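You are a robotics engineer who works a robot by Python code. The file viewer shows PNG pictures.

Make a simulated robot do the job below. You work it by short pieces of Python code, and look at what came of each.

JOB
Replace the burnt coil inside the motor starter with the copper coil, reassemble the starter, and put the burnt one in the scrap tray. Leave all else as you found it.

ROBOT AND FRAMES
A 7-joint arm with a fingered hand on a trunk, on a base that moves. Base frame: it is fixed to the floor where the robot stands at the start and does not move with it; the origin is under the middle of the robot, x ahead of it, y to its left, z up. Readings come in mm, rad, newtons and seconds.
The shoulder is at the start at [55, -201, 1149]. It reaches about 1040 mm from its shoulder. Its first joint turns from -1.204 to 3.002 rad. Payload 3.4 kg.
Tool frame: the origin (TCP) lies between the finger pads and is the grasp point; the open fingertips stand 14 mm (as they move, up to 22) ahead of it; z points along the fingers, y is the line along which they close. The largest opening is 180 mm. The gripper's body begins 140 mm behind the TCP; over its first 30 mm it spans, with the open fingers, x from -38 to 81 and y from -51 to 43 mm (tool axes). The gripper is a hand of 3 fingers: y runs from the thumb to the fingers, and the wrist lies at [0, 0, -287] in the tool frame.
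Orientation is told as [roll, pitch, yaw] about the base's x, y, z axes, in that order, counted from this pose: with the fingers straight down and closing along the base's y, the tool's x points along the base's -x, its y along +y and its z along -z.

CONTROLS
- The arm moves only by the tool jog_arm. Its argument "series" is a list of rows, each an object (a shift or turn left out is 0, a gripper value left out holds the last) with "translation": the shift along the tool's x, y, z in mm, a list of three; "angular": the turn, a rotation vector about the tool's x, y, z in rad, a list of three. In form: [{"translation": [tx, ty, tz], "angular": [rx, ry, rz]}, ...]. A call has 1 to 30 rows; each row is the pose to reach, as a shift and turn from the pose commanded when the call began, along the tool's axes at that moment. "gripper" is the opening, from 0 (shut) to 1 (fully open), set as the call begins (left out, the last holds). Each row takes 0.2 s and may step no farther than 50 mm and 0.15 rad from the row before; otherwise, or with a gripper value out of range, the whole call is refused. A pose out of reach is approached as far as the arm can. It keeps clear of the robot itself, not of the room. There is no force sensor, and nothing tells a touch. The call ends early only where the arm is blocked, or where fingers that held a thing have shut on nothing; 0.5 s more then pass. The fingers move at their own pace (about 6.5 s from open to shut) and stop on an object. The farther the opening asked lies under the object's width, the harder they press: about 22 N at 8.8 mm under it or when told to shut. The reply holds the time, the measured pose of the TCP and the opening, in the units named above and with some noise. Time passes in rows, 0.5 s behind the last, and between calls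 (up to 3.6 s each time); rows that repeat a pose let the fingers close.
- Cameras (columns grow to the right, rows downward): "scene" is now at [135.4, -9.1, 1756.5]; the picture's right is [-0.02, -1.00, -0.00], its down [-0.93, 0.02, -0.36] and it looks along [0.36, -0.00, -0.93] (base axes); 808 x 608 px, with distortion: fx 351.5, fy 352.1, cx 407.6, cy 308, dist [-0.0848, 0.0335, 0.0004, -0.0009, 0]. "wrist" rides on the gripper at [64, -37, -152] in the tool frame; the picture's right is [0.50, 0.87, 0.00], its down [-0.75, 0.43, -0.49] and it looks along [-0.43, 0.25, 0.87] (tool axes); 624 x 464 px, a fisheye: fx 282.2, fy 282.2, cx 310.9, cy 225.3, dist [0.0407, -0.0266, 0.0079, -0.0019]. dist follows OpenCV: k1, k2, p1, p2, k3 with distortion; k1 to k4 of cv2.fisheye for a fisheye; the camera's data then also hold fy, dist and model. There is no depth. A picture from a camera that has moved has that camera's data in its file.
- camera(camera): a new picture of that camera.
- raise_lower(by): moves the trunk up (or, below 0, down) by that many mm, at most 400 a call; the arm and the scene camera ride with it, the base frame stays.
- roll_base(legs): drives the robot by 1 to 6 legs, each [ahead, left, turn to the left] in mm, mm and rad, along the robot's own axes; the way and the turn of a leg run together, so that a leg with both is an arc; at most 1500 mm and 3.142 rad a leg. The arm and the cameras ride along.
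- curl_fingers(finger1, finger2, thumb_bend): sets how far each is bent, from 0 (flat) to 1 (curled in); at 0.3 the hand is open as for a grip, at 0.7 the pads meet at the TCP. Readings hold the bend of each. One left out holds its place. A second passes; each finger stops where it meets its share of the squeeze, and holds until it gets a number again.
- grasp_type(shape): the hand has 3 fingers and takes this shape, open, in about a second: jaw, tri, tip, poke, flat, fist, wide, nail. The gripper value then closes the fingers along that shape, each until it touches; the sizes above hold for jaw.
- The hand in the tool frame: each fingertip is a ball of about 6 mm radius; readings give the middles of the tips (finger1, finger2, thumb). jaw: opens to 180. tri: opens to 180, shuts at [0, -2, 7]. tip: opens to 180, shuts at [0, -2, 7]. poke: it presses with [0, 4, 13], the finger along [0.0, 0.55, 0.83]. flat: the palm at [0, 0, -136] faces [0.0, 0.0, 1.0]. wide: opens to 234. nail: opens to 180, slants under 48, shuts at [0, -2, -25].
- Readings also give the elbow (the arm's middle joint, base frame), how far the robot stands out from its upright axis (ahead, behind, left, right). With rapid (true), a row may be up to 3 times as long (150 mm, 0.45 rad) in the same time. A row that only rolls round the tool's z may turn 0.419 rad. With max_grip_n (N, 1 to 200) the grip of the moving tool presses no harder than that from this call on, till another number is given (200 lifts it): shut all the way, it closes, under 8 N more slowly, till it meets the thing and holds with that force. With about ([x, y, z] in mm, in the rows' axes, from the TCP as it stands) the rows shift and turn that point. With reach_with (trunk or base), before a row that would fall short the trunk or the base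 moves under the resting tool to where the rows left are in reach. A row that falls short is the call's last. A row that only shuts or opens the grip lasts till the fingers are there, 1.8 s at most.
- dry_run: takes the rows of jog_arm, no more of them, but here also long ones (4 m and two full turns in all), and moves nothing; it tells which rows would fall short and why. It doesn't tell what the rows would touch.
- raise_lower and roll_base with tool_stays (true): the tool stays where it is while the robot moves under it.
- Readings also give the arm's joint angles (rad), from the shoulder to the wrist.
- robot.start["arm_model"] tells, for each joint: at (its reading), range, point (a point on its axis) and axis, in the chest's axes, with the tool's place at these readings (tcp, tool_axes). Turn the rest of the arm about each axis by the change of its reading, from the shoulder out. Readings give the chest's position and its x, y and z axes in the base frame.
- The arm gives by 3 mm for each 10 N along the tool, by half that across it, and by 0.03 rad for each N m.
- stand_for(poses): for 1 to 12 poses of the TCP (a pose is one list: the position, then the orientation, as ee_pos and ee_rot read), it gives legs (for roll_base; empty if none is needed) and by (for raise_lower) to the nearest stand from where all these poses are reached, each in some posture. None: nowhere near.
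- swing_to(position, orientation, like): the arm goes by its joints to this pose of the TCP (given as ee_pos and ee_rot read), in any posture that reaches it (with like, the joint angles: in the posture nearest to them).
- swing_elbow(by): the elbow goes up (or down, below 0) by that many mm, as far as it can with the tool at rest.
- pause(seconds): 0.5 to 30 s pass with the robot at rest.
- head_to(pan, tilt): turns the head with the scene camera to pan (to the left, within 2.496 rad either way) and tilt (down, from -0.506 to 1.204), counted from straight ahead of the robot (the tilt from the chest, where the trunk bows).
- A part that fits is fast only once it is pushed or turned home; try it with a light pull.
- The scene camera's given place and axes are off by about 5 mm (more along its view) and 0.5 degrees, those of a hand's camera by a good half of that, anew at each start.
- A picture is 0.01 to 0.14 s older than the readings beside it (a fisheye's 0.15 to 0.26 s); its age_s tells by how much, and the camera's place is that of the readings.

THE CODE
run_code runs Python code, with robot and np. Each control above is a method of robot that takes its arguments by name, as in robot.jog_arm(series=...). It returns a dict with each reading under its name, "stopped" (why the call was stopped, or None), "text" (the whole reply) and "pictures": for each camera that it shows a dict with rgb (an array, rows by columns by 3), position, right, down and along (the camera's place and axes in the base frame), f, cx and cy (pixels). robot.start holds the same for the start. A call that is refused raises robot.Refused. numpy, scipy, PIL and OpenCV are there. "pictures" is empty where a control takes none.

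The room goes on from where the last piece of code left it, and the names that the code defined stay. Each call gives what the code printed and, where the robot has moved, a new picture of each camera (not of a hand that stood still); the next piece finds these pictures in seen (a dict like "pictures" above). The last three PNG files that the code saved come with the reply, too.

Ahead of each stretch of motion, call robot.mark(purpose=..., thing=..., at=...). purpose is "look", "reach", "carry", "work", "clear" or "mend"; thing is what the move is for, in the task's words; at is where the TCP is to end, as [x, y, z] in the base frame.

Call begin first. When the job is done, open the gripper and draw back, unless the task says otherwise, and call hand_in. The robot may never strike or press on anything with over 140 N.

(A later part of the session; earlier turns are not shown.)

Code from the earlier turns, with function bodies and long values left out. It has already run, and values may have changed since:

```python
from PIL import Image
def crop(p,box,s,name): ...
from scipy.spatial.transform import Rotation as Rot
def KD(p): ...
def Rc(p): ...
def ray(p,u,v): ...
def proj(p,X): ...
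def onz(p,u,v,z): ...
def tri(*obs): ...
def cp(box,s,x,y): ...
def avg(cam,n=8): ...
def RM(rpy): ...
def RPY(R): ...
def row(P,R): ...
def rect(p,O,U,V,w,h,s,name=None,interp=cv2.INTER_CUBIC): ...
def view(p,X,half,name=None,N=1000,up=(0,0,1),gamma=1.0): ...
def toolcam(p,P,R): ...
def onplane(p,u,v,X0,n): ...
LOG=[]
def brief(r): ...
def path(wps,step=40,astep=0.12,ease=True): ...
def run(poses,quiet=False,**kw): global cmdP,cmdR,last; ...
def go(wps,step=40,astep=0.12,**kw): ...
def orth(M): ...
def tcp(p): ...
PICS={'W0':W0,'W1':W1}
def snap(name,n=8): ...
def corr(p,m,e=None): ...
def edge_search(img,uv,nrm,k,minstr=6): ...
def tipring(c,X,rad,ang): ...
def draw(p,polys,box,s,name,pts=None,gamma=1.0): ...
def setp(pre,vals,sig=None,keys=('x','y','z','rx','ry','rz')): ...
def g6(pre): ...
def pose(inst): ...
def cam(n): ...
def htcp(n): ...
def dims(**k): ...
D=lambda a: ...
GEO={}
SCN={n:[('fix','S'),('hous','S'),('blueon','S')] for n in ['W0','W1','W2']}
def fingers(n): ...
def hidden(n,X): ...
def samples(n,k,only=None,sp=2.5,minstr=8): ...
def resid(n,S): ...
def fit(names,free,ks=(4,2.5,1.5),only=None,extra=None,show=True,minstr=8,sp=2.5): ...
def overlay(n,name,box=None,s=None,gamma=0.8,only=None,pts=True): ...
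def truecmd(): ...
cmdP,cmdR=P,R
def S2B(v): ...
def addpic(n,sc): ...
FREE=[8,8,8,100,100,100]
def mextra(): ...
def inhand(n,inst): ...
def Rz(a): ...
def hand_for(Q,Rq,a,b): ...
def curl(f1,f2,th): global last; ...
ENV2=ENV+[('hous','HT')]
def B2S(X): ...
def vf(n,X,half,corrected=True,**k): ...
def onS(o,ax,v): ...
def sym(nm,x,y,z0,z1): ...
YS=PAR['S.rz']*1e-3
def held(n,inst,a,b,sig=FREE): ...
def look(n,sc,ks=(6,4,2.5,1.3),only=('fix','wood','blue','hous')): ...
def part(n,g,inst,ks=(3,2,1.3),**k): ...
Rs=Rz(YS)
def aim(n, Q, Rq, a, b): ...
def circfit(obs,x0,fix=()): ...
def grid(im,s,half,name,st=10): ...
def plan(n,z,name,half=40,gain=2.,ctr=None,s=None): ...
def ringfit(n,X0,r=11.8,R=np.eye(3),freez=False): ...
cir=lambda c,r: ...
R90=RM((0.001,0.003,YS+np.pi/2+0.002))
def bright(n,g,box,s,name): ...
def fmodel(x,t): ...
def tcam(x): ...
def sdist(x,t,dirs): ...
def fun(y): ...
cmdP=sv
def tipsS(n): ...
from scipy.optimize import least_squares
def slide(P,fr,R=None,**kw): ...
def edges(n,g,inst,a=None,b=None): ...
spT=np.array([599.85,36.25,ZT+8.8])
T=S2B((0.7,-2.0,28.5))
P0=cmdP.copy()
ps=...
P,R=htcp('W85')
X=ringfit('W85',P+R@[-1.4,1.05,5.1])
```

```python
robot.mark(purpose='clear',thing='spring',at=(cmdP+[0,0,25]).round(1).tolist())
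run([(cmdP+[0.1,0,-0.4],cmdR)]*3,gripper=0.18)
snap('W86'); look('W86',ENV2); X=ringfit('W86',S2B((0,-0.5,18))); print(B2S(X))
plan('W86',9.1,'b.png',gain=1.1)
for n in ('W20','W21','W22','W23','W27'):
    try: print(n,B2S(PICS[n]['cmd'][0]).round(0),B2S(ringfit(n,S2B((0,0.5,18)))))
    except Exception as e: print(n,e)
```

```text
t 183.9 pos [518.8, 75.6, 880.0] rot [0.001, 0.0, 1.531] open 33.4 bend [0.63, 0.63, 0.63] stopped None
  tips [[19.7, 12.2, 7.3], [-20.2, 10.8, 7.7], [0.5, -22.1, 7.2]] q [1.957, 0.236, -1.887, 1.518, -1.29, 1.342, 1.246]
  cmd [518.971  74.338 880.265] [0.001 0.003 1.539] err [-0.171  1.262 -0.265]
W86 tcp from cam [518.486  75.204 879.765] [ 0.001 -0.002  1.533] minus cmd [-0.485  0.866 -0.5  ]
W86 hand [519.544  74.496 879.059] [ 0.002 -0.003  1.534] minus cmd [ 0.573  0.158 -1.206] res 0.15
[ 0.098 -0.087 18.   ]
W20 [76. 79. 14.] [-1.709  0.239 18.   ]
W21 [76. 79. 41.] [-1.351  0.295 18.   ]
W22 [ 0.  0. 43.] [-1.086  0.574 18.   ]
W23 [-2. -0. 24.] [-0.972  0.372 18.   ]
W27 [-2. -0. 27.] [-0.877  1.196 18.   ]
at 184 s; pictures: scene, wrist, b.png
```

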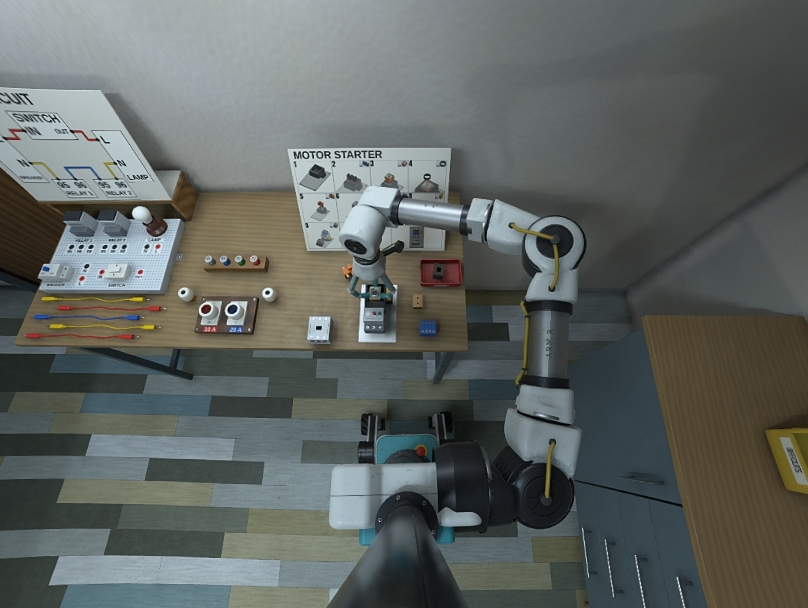

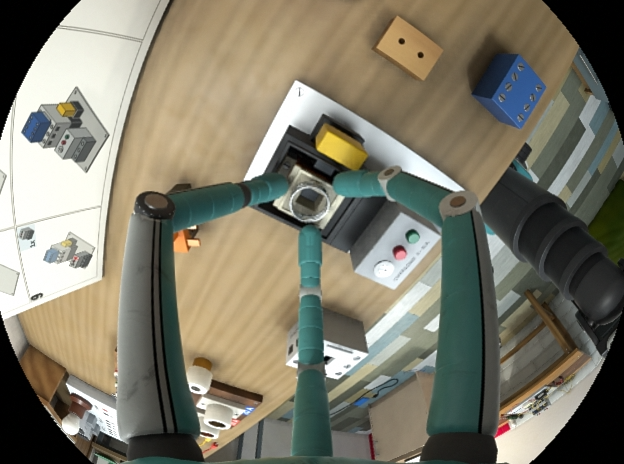

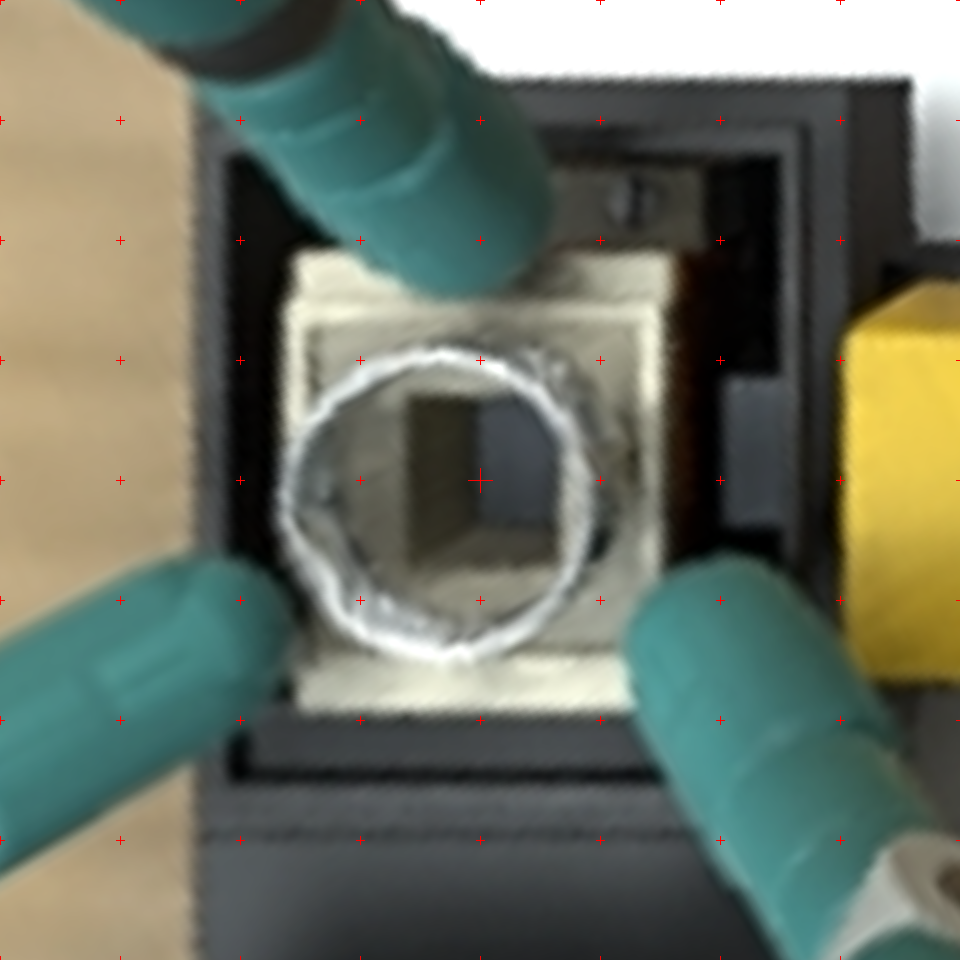

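```python
for i in range(0,23):
    r=LOG[i]; print(i,r.get('time'),np.array(r['ee_pos']),np.array(r['ee_rot']),r.get('opening'),r.get('bend'),r.get('fingertips'))
ns=[n for n in PICS if n[0]=='W' and n[1:].isdigit() and 13<int(n[1:])<22]; print(ns,[PICS[n]['r'].get('time') for n in ns])
W=Image.new('RGB',(1600,800))
for i,n in enumerate(ns[-8:]): W.paste(Image.fromarray(np.clip(PICS[n]['rgb']*1.2,0,255).astype(np.uint8)).crop((240,120,380,260)).resize((400,400),Image.LANCZOS),(400*(i%4),400*(i//4)))
W.save('b.png')
for g in GEO['car'](): print(g[0],np.round(g[1],1),np.round(g[2],1))
print(g6('CT'),g6('C0'))
```

```text
0 2.6 [466.5  20.3 983.6] [ 0.002  0.003 -0.002] 179.6 [0.3, 0.3, 0.3] [[82.6, 48.1, 7.3], [-82.8, 48.2, 7.3], [0.1, -96.8, 7.0]]
1 5.2 [516.2  73.7 961.2] [ 0.002  0.003 -0.002] 75.9 [0.53, 0.53, 0.53] [[37.5, 22.3, 6.8], [-37.8, 21.8, 6.9], [0.0, -43.8, 7.4]]
2 6.4 [518.6  73.3 922.7] [ 0.001  0.003 -0.035] 62.4 [0.56, 0.56, 0.56] [[32.9, 18.6, 8.1], [-32.3, 18.9, 7.9], [0.0, -38.8, 6.7]]
3 8.0 [518.9  71.6 923.8] [ 0.001  0.001 -0.035] 38.6 [0.62, 0.61, 0.62] [[21.9, 11.8, 7.3], [-22.7, 12.4, 6.8], [0.3, -21.4, 6.1]]
4 10.3 [518.6  73.2 953.3] [ 0.001  0.003 -0.035] 35.0 [0.62, 0.62, 0.64] [[21.9, 11.8, 7.3], [-22.7, 12.4, 6.8], [0.2, -16.0, 5.1]]
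5 13.0 [419.2 -77.6 841.2] [ 0.061  0.002 -0.037] 34.7 [0.62, 0.61, 0.64] [[21.9, 11.8, 7.3], [-22.5, 12.6, 6.9], [0.0, -15.8, 5.9]]
6 16.1 [418.2 -79.5 886. ] [ 0.064  0.003 -0.037] 76.1 [0.53, 0.53, 0.53] [[38.2, 22.1, 6.3], [-39.0, 22.8, 7.2], [-0.6, -43.4, 6.8]]
7 18.3 [517.4  98.4 944.6] [ 0.     0.004 -0.037] 117.2 [0.44, 0.44, 0.44] [[58.0, 33.3, 7.3], [-57.0, 32.4, 7.2], [0.0, -64.4, 6.2]]
8 19.5 [519.4  99.5 894.9] [ 0.002  0.003 -0.037] 117.2 [0.44, 0.44, 0.44] [[58.0, 33.3, 7.3], [-57.0, 32.4, 7.2], [0.0, -64.4, 6.2]]
9 22.9 [518.9  96.1 913. ] [ 0.004  0.002 -0.038] 54.5 [0.61, 0.61, 0.44] [[21.7, 14.9, 11.1], [-20.7, 14.5, 10.4], [0.0, -52.0, 10.5]]
10 26.5 [417.7 243.8 878.5] [ 0.009  0.004 -0.036] 54.5 [0.61, 0.61, 0.44] [[21.7, 14.9, 11.1], [-20.7, 14.5, 10.4], [0.0, -52.0, 10.5]]
11 27.4 [419.6 244.7 860.8] [ 0.01   0.004 -0.036] 54.5 [0.61, 0.61, 0.44] [[21.7, 14.9, 11.1], [-20.7, 14.5, 10.4], [0.0, -52.0, 10.5]]
12 28.5 [422.  244.6 858.5] [ 0.009  0.004 -0.036] 82.1 [0.54, 0.54, 0.42] [[35.6, 21.4, 7.3], [-37.4, 21.0, 7.4], [-0.2, -67.7, 6.8]]
13 29.8 [420.4 243.  905.5] [ 0.01   0.004 -0.036] 82.3 [0.54, 0.54, 0.42] [[36.8, 21.2, 8.0], [-37.5, 22.1, 5.8], [0.1, -68.5, 7.2]]
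14 32.9 [514.2  75.8 941.7] [0.003 0.001 1.533] 36.9 [0.62, 0.62, 0.62] [[21.1, 12.1, 7.0], [-21.4, 11.5, 7.2], [0.0, -23.9, 7.3]]
15 34.2 [515.1  76.1 911. ] [ 0.    -0.001  1.542] 28.4 [0.64, 0.64, 0.64] [[18.1, 9.3, 7.1], [-17.8, 10.4, 6.8], [-0.1, -19.8, 7.7]]
16 35.7 [514.3  77.9 909.7] [ 0.    -0.001  1.542] 12.5 [0.67, 0.68, 0.68] [[10.0, 6.9, 7.2], [-10.5, 6.2, 6.6], [0.7, -9.8, 7.0]]
17 37.6 [516.2  75.3 942. ] [ 0.    -0.001  1.542] 11.4 [0.69, 0.7, 0.68] [[7.5, 6.2, 6.0], [-5.6, 3.4, 6.3], [-0.2, -9.5, 6.5]]
18 39.8 [598.  151.7 876. ] [0.    0.033 1.54 ] 10.6 [0.69, 0.7, 0.68] [[8.0, 4.4, 5.9], [-6.0, 2.9, 6.4], [0.3, -11.1, 7.1]]
19 40.9 [596.7 152.3 871.1] [-0.027  0.017  1.539] 12.2 [0.69, 0.7, 0.67] [[8.4, 4.7, 6.7], [-7.3, 2.4, 4.9], [0.2, -10.0, 7.5]]
20 41.4 [597.1 153.6 869.3] [-0.028  0.015  1.539] 11.3 [0.69, 0.7, 0.68] [[7.2, 4.3, 5.5], [-7.3, 2.4, 4.9], [0.2, -10.0, 7.5]]
21 43.9 [598.5 152.2 896.8] [-0.028  0.015  1.539] 39.8 [0.62, 0.62, 0.61] [[22.3, 13.1, 7.1], [-21.8, 13.3, 6.3], [0.6, -25.3, 7.2]]
22 45.6 [520.3  76.9 899.4] [-0.004 -0.006  1.539] 39.5 [0.62, 0.62, 0.61] [[22.3, 13.1, 7.1], [-21.8, 13.3, 6.3], [0.6, -25.3, 7.2]]
['W14', 'W15', 'W16', 'W17', 'W18', 'W19', 'W20', 'W21'] [29.8, 32.9, 34.2, 35.7, 37.6, 39.8, 40.9, 43.9]
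arm [ -6.9 -22.9 -15.2] [ 6.9 22.9 10.3]
bar [ -9.  -22.8  10.3] [ 9.  22.8 19.3]
tab [-4.8 -6.4 19.3] [ 4.8  6.4 34.2]
br [-19.1 -18.8  15.5] [ 19.1 -13.1  15.9]
br [-19.1  -2.9  15.5] [19.1  2.9 15.9]
br [-19.1  13.1  15.5] [19.1 18.8 15.9]
[600.803 149.176 835.723   0.009  -0.101 447.195] [518.746  77.098 874.584  -2.224  -3.176 -34.298]
at 184 s; pictures: b.png
```

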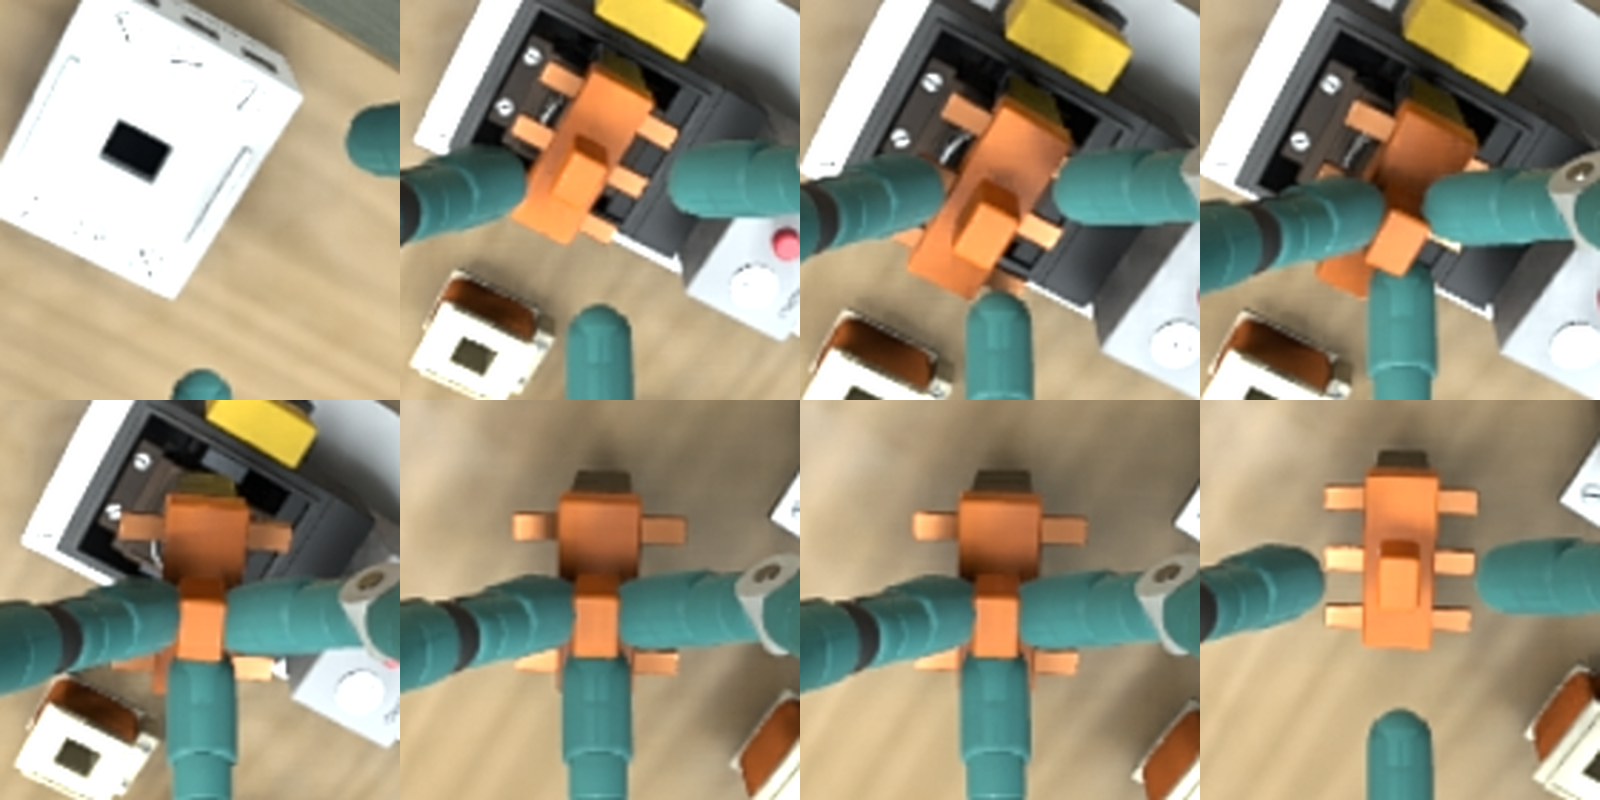

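```python
Rk=RM([0.001,0.004,0.447+1.06]); aK=np.array([2.0,-1.15,35.0])
Tk=g6('CT')[:3]-Rk@aK-[0.7,0.1,-0.3]
robot.mark(purpose='reach',thing='contact carrier',at=Tk.round(1).tolist())
P0=cmdP.copy()
ps=path([(P0+[0,0,20],None),((P0+Tk)/2*[1,1,0]+[0,0,912],Rk),(Tk+[-3,-3,32],None),(Tk+[0,0,20],None)],14)+[(Tk+[0,0,18.3],Rk),(Tk+[0,0,18],Rk)]
run(ps)
snap('W87'); look('W87',ENV2); setp('C87',g6('CT'),[3,3,.3,3,3,50]); part('W87','car','C87')
overlay('W87','a.png',only=('car',))
```

```text
t 187.0 pos [601.5, 151.0, 889.2] rot [0.002, 0.003, 1.509] open 33.2 bend [0.63, 0.63, 0.63] stopped None
  tips [[19.7, 12.2, 7.3], [-20.2, 10.8, 7.7], [0.0, -22.7, 7.1]] q [1.906, -0.024, -1.883, 1.03, -1.223, 1.421, 1.054]
  cmd [599.127 151.282 889.016] [0.001 0.004 1.507] err [ 2.373 -0.282  0.184]
W87 tcp from cam [599.797 152.759 889.63 ] [-0.001  0.002  1.509] minus cmd [0.671 1.476 0.614]
W87 hand [600.364 151.598 889.88 ] [-0.001  0.002  1.51 ] minus cmd [1.238 0.315 0.864] res 0.17
{'W87': (384, 0.26)}
C87 x=600.76(0.09) y=149.29(0.11) z=835.57(0.26) rx=1.57(2.69) ry=-0.60(2.79) rz=445.34(3.65)
in hand W87 C87 [ 2.2   -0.479 54.317] [ 0.003 -0.001 -1.065]
at 187 s; pictures: scene, wrist, a.png
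```

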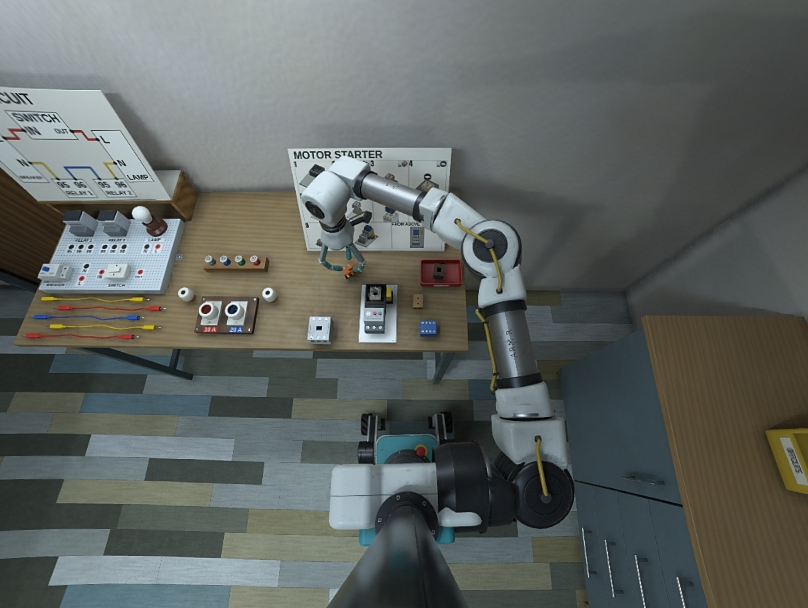

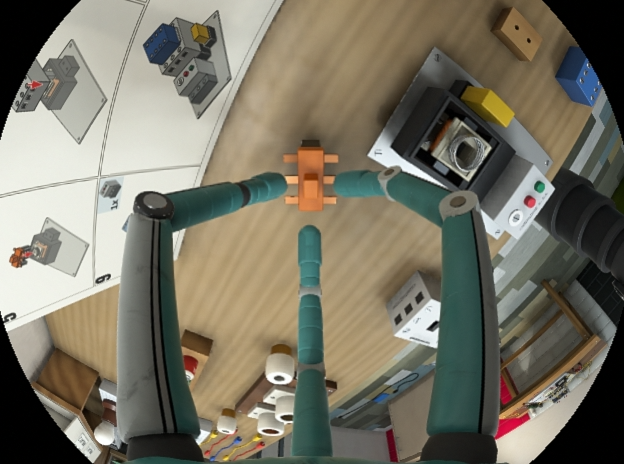

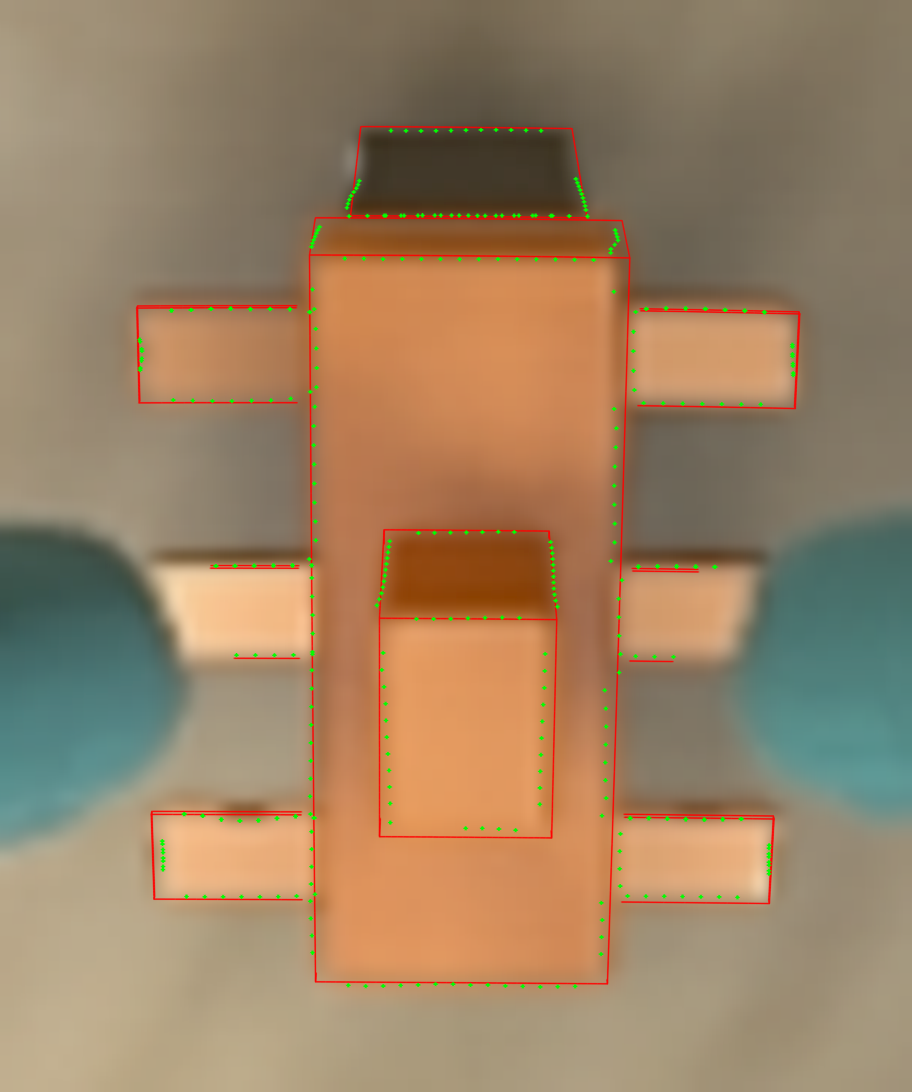

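```python
slide((598.7,151.2,871.3),[.25,.6,.87,.98,1],gripper=0.125)
run([(cmdP,cmdR)],gripper=0.0,max_grip_n=10)
snap('W88'); look('W88',ENV2); setp('C88',g6('C87'),FREE); a,b=part('W88','car','C88',ks=(4,2.5,1.3))
overlay('W88','a.png',only=('car',))
```

```text
t 188.3 pos [599.8, 150.6, 870.9] rot [0.002, 0.003, 1.507] open 23.1 bend [0.65, 0.65, 0.65] stopped None
  tips [[14.2, 8.2, 7.0], [-15.4, 9.3, 7.0], [-0.3, -18.2, 7.2]] q [1.881, -0.023, -1.894, 1.035, -1.237, 1.396, 1.059]
  cmd [598.7 151.2 871.3] [0.001 0.004 1.507] err [ 1.1 -0.6 -0.4]
t 189.7 pos [599.0, 150.6, 870.8] rot [0.002, 0.003, 1.507] open 5.7 bend [0.68, 0.7, 0.69] stopped None
  tips [[9.5, 6.0, 8.0], [-6.2, 4.2, 7.1], [-0.7, -9.0, 7.3]] q [1.881, -0.023, -1.895, 1.037, -1.237, 1.396, 1.061]
  cmd [598.7 151.2 871.3] [0.001 0.004 1.507] err [ 0.3 -0.6 -0.5]
W88 tcp from cam [598.818 152.165 871.194] [-0.002  0.001  1.509] minus cmd [ 0.118  0.965 -0.106]
W88 hand [599.533 150.821 870.284] [-0.002  0.001  1.51 ] minus cmd [ 0.833 -0.379 -1.016] res 0.17
{'W88': (218, 0.21)}
C88 x=600.35(0.17) y=148.81(0.21) z=833.47(0.63) rx=7.40(5.44) ry=-26.69(6.36) rz=438.37(5.90)
in hand W88 C88 [ 1.931 -0.877 36.816] [-0.003 -0.026 -1.072]
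at 190 s; pictures: scene, wrist, a.png
```

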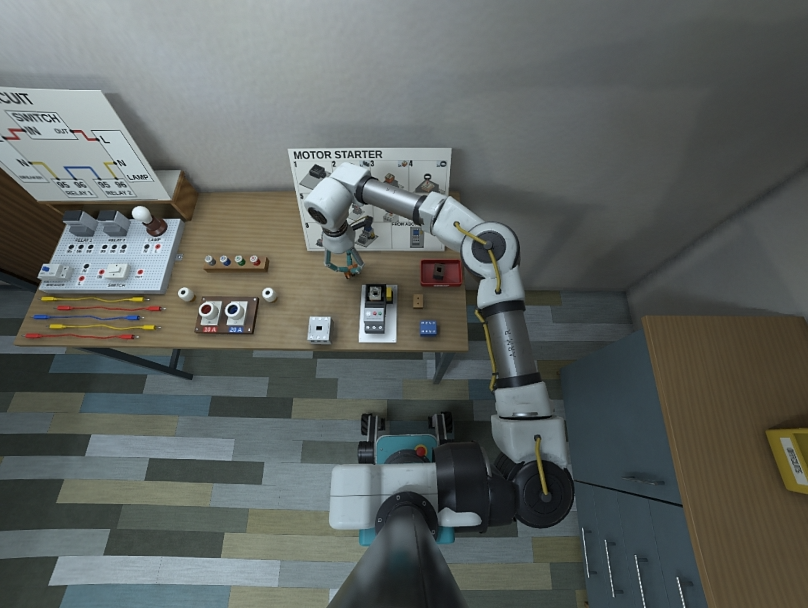

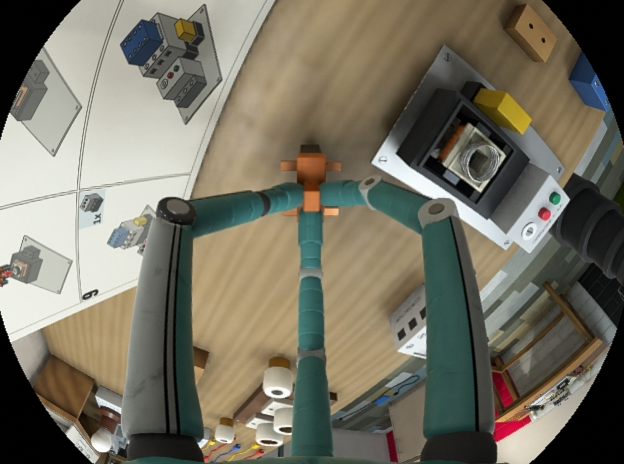

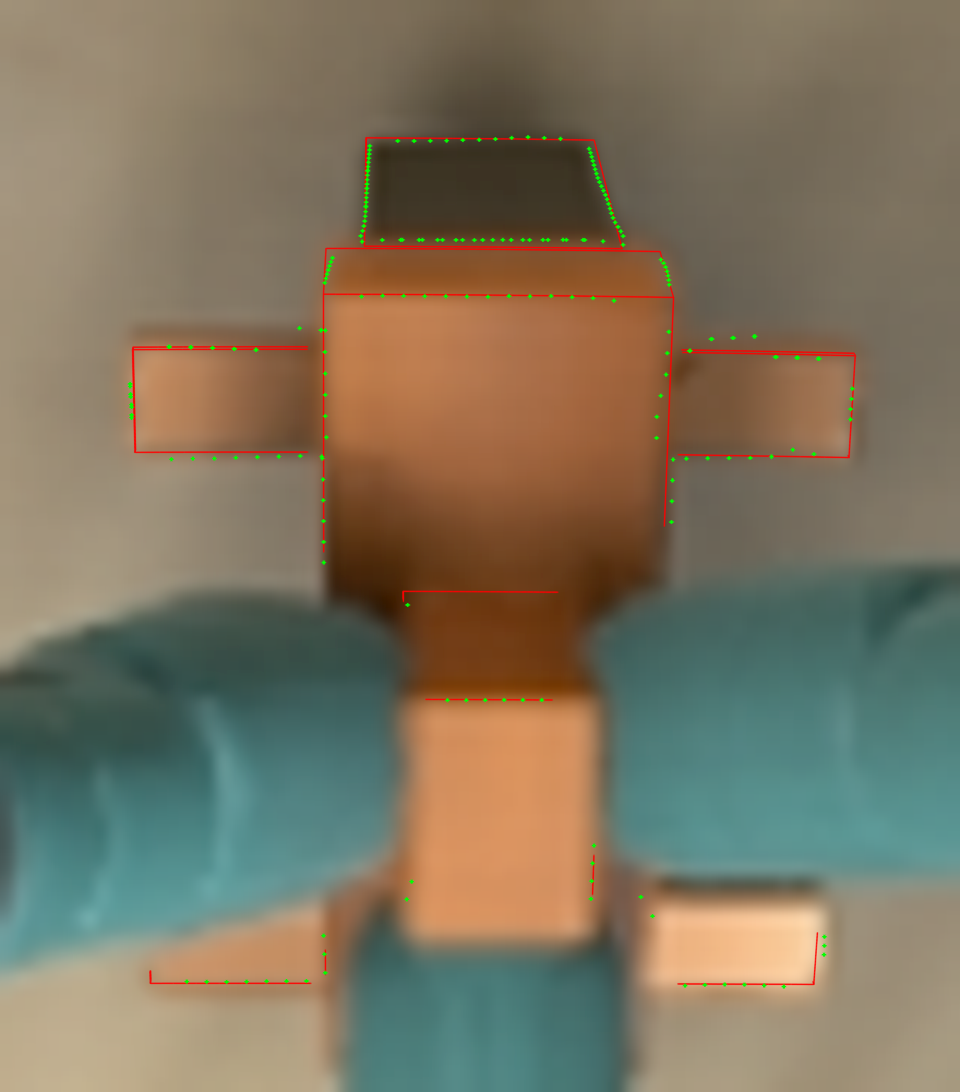

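```python
setp('C88',g6('C87')*[1,1,0,1,1,1]+[0,0,835.7,0,0,0],[3,3,.1,40,40,50]); aK,bK=part('W88','car','C88',ks=(2.5,1.3))
Rk2=RM([0.001,0.004,YS+1.07]); Tk=S2B((0,-0.3,38))-Rk2@aK-[0.7,0.1,0]
robot.mark(purpose='carry',thing='contact carrier',at=(Tk-[0,0,19]).round(1).tolist())
P0=cmdP.copy()
ps=[(P0+[0,0,3],cmdR)]+path([(P0+[0,0,25],None),(P0+[-10,-9,55],None),((P0+Tk)/2*[1,1,0]+[0,0,938],Rz(-0.25)@cmdR),(Tk+[5,4,8],Rk2),(Tk+[0,0,2],None)],13,0.09)+[(Tk+[0,0,.3],Rk2),(Tk,Rk2)]
run(ps)
snap('W89'); look('W89',ENV2); held('W89','C89',aK,bK,[3,3,.3,60,60,60]); a,b=part('W89','car','C89',ks=(4,2.5,1.3)); print(B2S(pose('C89')[0]))
overlay('W89','a.png',only=('car',))
```

```text
{'W88': (214, 0.31)}
C88 x=600.53(0.16) y=148.32(0.13) z=835.69(0.10) rx=16.36(5.76) ry=-25.77(7.50) rz=443.17(5.58)
in hand W88 C88 [ 2.417 -1.084 34.6  ] [ 0.005 -0.029 -1.067]
t 193.4 pos [518.3, 78.6, 927.7] rot [0.004, 0.002, 1.034] open 5.8 bend [0.68, 0.7, 0.68] stopped None
  tips [[9.9, 5.3, 8.0], [-3.9, 4.2, 7.2], [-0.7, -9.0, 7.3]] q [2.056, 0.222, -1.899, 1.501, -1.187, 1.37, 1.716]
  cmd [518.529  78.694 928.156] [0.001 0.004 1.036] err [-0.229 -0.094 -0.456]
W89 tcp from cam [517.836  80.185 927.328] [0.004 0.    1.033] minus cmd [-0.694  1.492 -0.829]
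W89 hand [517.861  78.875 928.389] [0.004 0.    1.035] minus cmd [-0.668  0.182  0.233] res 0.18
{'W89': (213, 0.33)}
C89 x=517.53(0.17) y=76.04(0.16) z=893.77(0.28) rx=21.30(7.28) ry=-20.06(8.77) rz=32.20(5.38)
in hand W89 C89 [ 2.602 -1.291 34.611] [ 0.019 -0.024 -1.003]
[-1.301 -0.362 38.208]
at 193 s; pictures: scene, wrist, a.png
```

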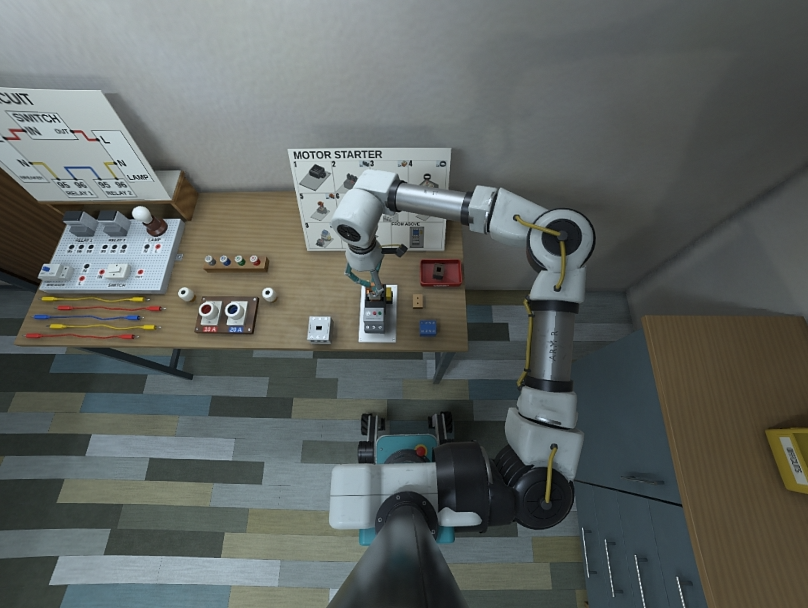

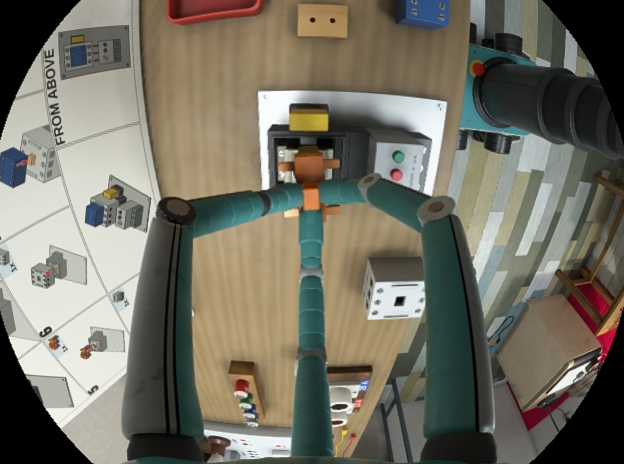

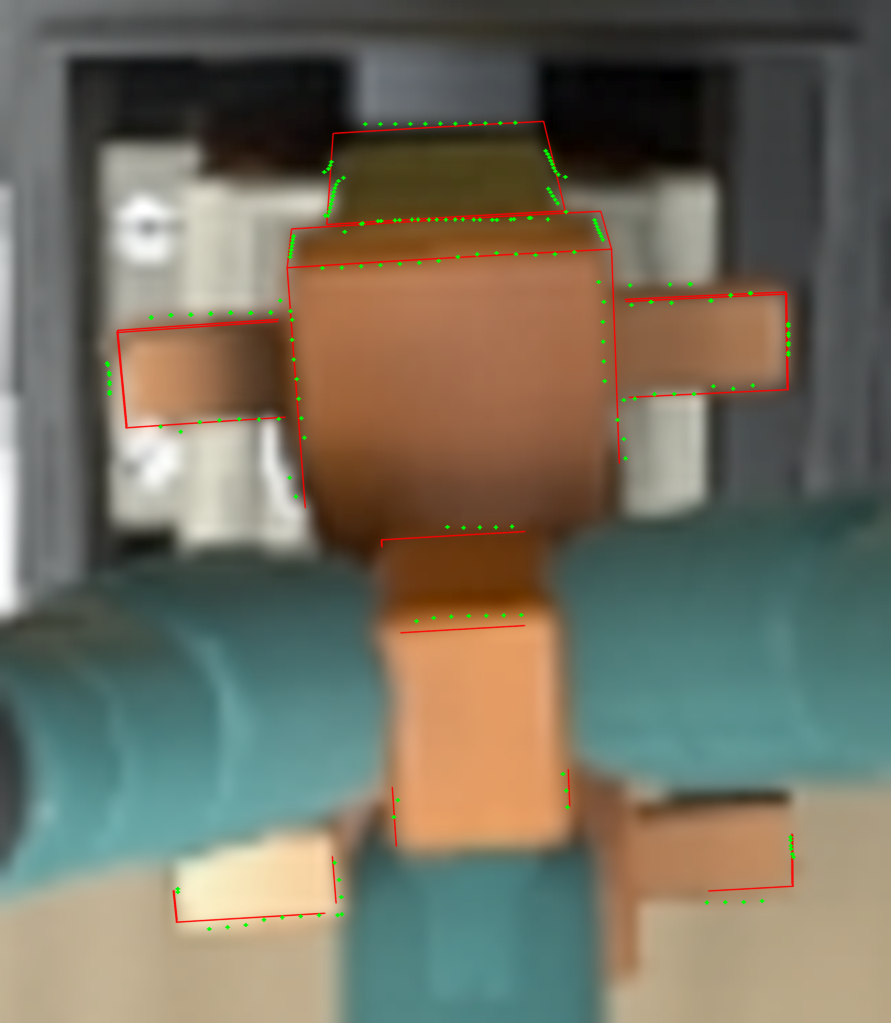

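```python
def side(ns,box,s,name,gam=0.7):
    ims=[Image.fromarray((255*(PICS[n]['rgb']/255.)**gam).astype(np.uint8)).crop(box) for n in ns]
    ims=[im.resize((im.width*s,im.height*s),Image.LANCZOS) for im in ims]
    W=Image.new('RGB',(sum(i.width for i in ims),ims[0].height))
    for i,im in enumerate(ims): W.paste(im,(i*im.width,0))
    W.save(name)
side(['W88','W89'],(275,138,347,228),11,'a.png')
for n in ('W88','W89'):
    print(n); print(np.c_[np.arange(142,160),PICS[n]['rgb'][142:160,305:314].mean(1).round()].astype(int).tolist())
    print(np.c_[np.arange(186,195),PICS[n]['rgb'][186:195,307:315].mean(1).round()].astype(int).tolist())
    print(np.c_[np.arange(205,215),PICS[n]['rgb'][205:215,308:316].mean(1).round()].astype(int).tolist())
```

```text
W88
[[142, 63, 54, 40], [143, 62, 53, 40], [144, 52, 45, 32], [145, 40, 33, 20], [146, 41, 34, 21], [147, 42, 34, 22], [148, 42, 35, 22], [149, 44, 36, 24], [150, 46, 37, 25], [151, 49, 36, 22], [152, 63, 40, 20], [153, 98, 60, 33], [154, 112, 63, 30], [155, 117, 61, 25], [156, 126, 65, 24], [157, 144, 79, 36], [158, 166, 98, 56], [159, 169, 101, 60]]
[[186, 93, 42, 12], [187, 93, 42, 11], [188, 96, 43, 11], [189, 98, 43, 8], [190, 110, 48, 6], [191, 159, 88, 38], [192, 195, 118, 66], [193, 207, 128, 74], [194, 206, 125, 72]]
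[[205, 208, 128, 77], [206, 206, 126, 75], [207, 206, 127, 75], [208, 208, 128, 76], [209, 207, 129, 77], [210, 188, 126, 81], [211, 132, 104, 75], [212, 84, 93, 80], [213, 58, 94, 88], [214, 52, 98, 95]]
W89
[[142, 68, 72, 76], [143, 62, 66, 67], [144, 40, 40, 36], [145, 26, 23, 8], [146, 53, 46, 21], [147, 56, 47, 16], [148, 56, 47, 15], [149, 55, 45, 14], [150, 58, 47, 16], [151, 62, 47, 15], [152, 71, 46, 12], [153, 98, 61, 24], [154, 105, 59, 17], [155, 119, 64, 21], [156, 141, 79, 37], [157, 160, 95, 56], [158, 168, 104, 67], [159, 163, 99, 64]]
[[186, 86, 36, 3], [187, 90, 35, 0], [188, 129, 64, 15], [189, 180, 103, 47], [190, 213, 131, 72], [191, 221, 138, 79], [192, 221, 139, 81], [193, 220, 138, 80], [194, 220, 137, 80]]
[[205, 224, 140, 81], [206, 225, 141, 80], [207, 227, 142, 81], [208, 216, 142, 82], [209, 178, 132, 87], [210, 103, 101, 78], [211, 66, 100, 93], [212, 57, 106, 104], [213, 56, 108, 107], [214, 56, 109, 108]]
at 193 s; pictures: a.png
```

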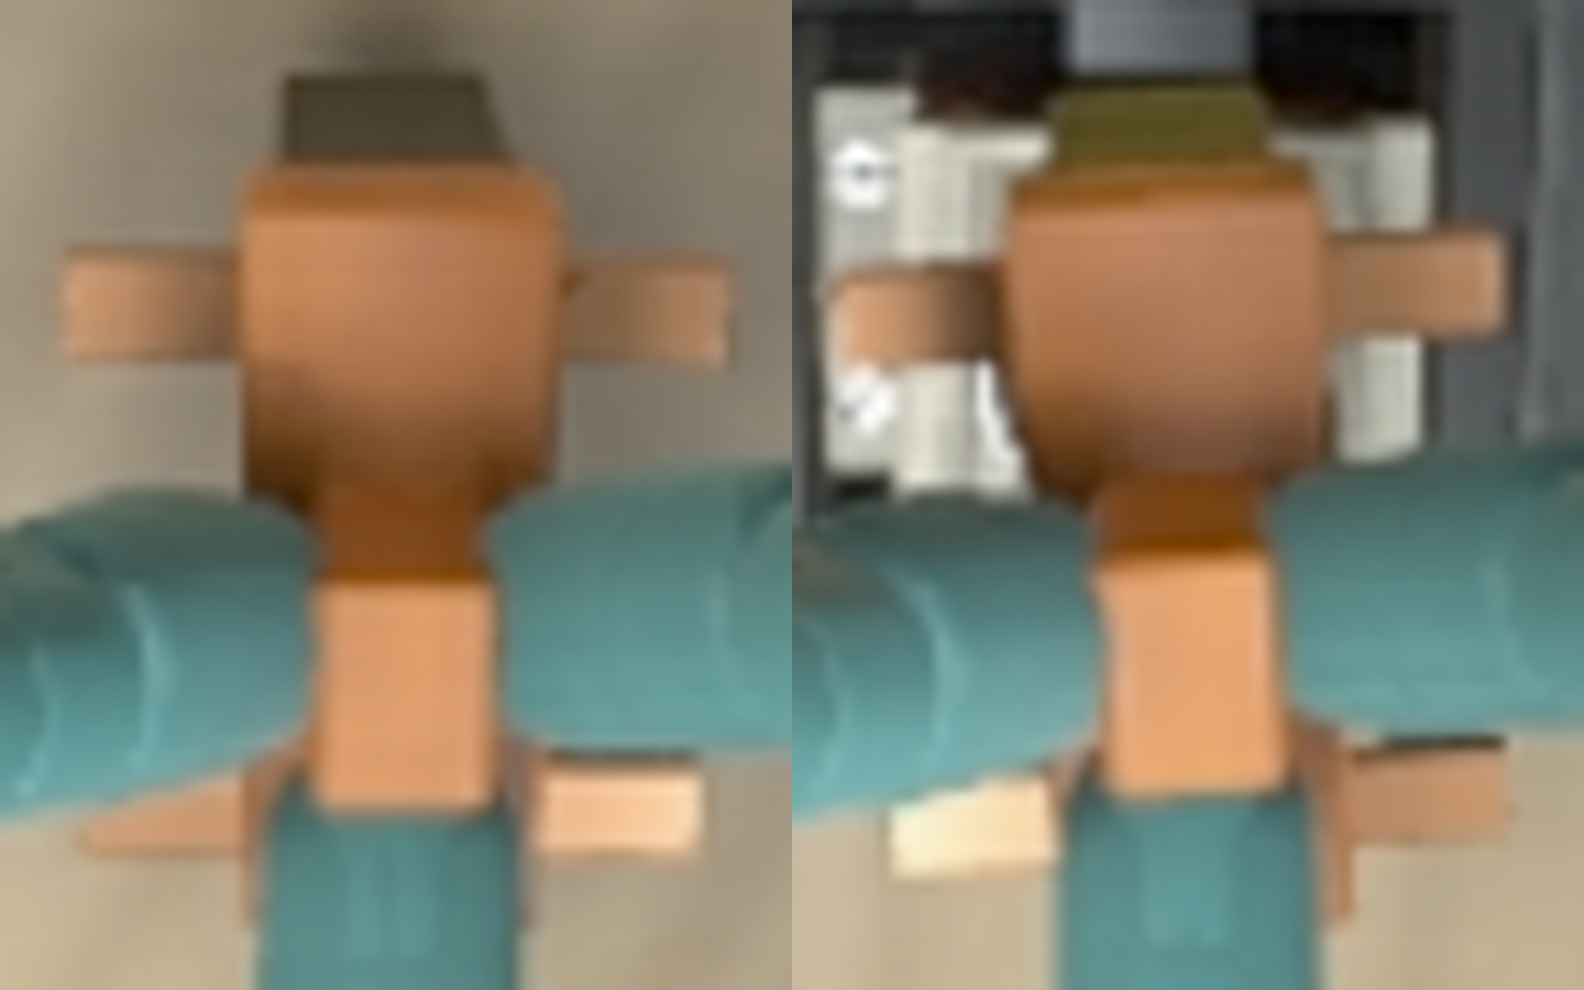

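```python
# model points: +x is picture left, -y is picture up
M=np.array([(0,-22.9,-15.2),(0,-22.8,19.3),(0,-6.4,34.2),(0,6.4,34.2),(19.1,-16,15.9),(-19.1,-16,15.9),(19.1,18.8,15.9),(-19.1,18.8,15.9)])
U8=np.array([(384,0),(402,0),(405,0),(403,0),(62,308),(732,312),(82,856),(700,854)],float)/11+[274.5,137.5]
U9=np.array([(1157-792,0),(1164-792,0),(1189-792,0),(1198-792,0),(837-792,322),(1506-792,282),(895-792,877),(1509-792,838)],float)/11+[274.5,137.5]
U8[:4,1]=[143.9,157.0,190.9,210.9]; U9[:4,1]=[145.5,156.0,188.7,209.4]
def pnp(n,M,U,x0,pri=None):
    c=cam(n)
    def f(v):
        r=(proj(c,v[:3]+M@Rot.from_euler('zyx',v[3:][::-1]*1e-3).as_matrix().T)-U).ravel()/0.4
        return np.r_[r,(v-x0)/pri] if pri is not None else r
    s=least_squares(f,x0); print(n,s.x.round(2),np.sqrt(np.diag(np.linalg.inv(s.jac.T@s.jac))).round(2),abs(s.fun).max().round(1)); return s.x,s.fun[:2*len(M)].reshape(-1,2)*0.4
x8,r8=pnp('W88',M,U8,np.array([600.5,148.5,835.9,13,-27,443.]),np.array([3,3,.1,8,8,50]))
x9,r9=pnp('W89',M,U9+r8,g6('C89'),np.array([3,3,1,80,80,80]))
setp('C89',x9,FREE); a,b=inhand('W89','C89'); print(B2S(x9[:3]),B2S(x9[:3]+pose('C89')[1]@[0,0,-15.4]))
overlay('W89','a.png',only=('car',),pts=False)
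```

```text
W88 [600.61 148.12 835.91  12.23 -24.39 443.96] [0.14 0.14 0.1  5.2  5.19 4.75] 0.9
W89 [517.39  76.74 893.81  54.16 -18.07  34.35] [0.16 0.26 0.6  6.89 6.78 4.89] 0.9
in hand W89 C89 [ 2.072 -0.822 34.577] [ 0.052 -0.023 -1.002]
[-1.457  0.328 38.245] [-1.207  1.171 22.87 ]
at 193 s; pictures: a.png
```

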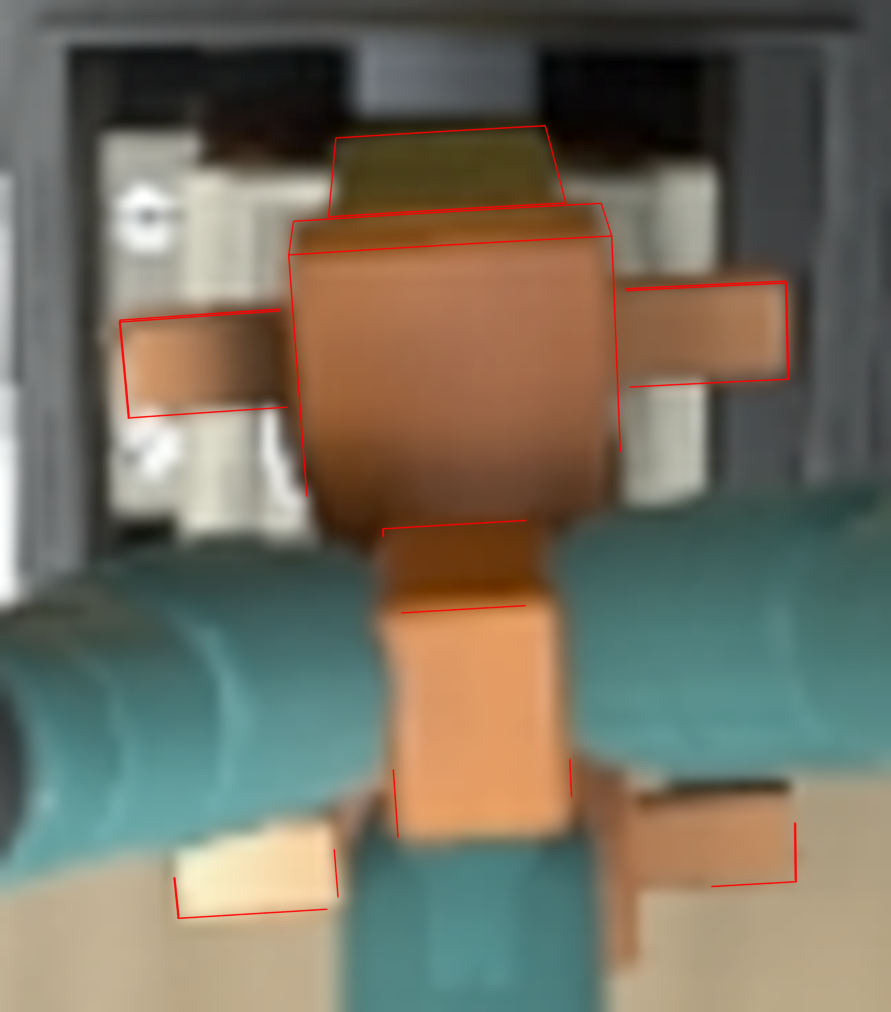

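```python
aK,bK=a,b
P,R=aim('W89',S2B((-0.2,-0.45,28.2)),Rs,aK,bK); print(P,RPY(R))
Q0=cmdP+cmdR@aK; Q1=P+R@aK; Ra=cmdR.copy(); rv=Rot.from_matrix(Ra.T@R).as_rotvec()
ps=[]
for f,g in [(.3,.03),(.7,.12),(1,.3),(1,.6),(1,.88),(1,.98),(1,1)]:
    Ri=Ra@Rot.from_rotvec(rv*f).as_matrix(); Q=Q0+(Q1-Q0)*[f,f,g]; ps.append((Q-Ri@aK,Ri))
run(ps)
snap('W90'); look('W90',ENV2); held('W90','C90',aK,bK); SCN['W90'].append(('car','C90')); Q,Rq=pose('C90'); print(g6('C90'),B2S(Q),B2S(Q+Rq@[0,0,-15.4]))
side(['W89','W90'],(275,138,347,228),11,'a.png'); plan('W90',11,'b.png',gain=1.5)
```

```text
[520.652  79.658 917.931] [-0.011  0.06   0.968]
t 195.0 pos [520.8, 80.0, 917.3] rot [-0.01, 0.056, 0.967] open 5.2 bend [0.68, 0.7, 0.68] stopped None
  tips [[9.9, 5.3, 8.0], [-5.7, 4.2, 7.3], [-0.7, -9.0, 7.3]] q [2.047, 0.173, -1.925, 1.447, -1.176, 1.403, 1.768]
  cmd [520.652  79.658 917.931] [-0.011  0.06   0.968] err [ 0.148  0.342 -0.631]
W90 tcp from cam [519.719  80.382 917.633] [-0.01   0.057  0.967] minus cmd [-0.933  0.724 -0.298]
W90 hand [520.598  79.361 918.159] [-0.01   0.056  0.969] minus cmd [-0.054 -0.298  0.228] res 0.18
[519.281  75.407 883.762  -0.822  -0.991 -32.105] [ 0.473 -0.938 28.197] [ 0.489 -0.95  12.797]
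at 195 s; pictures: scene, wrist, a.png, b.png
```

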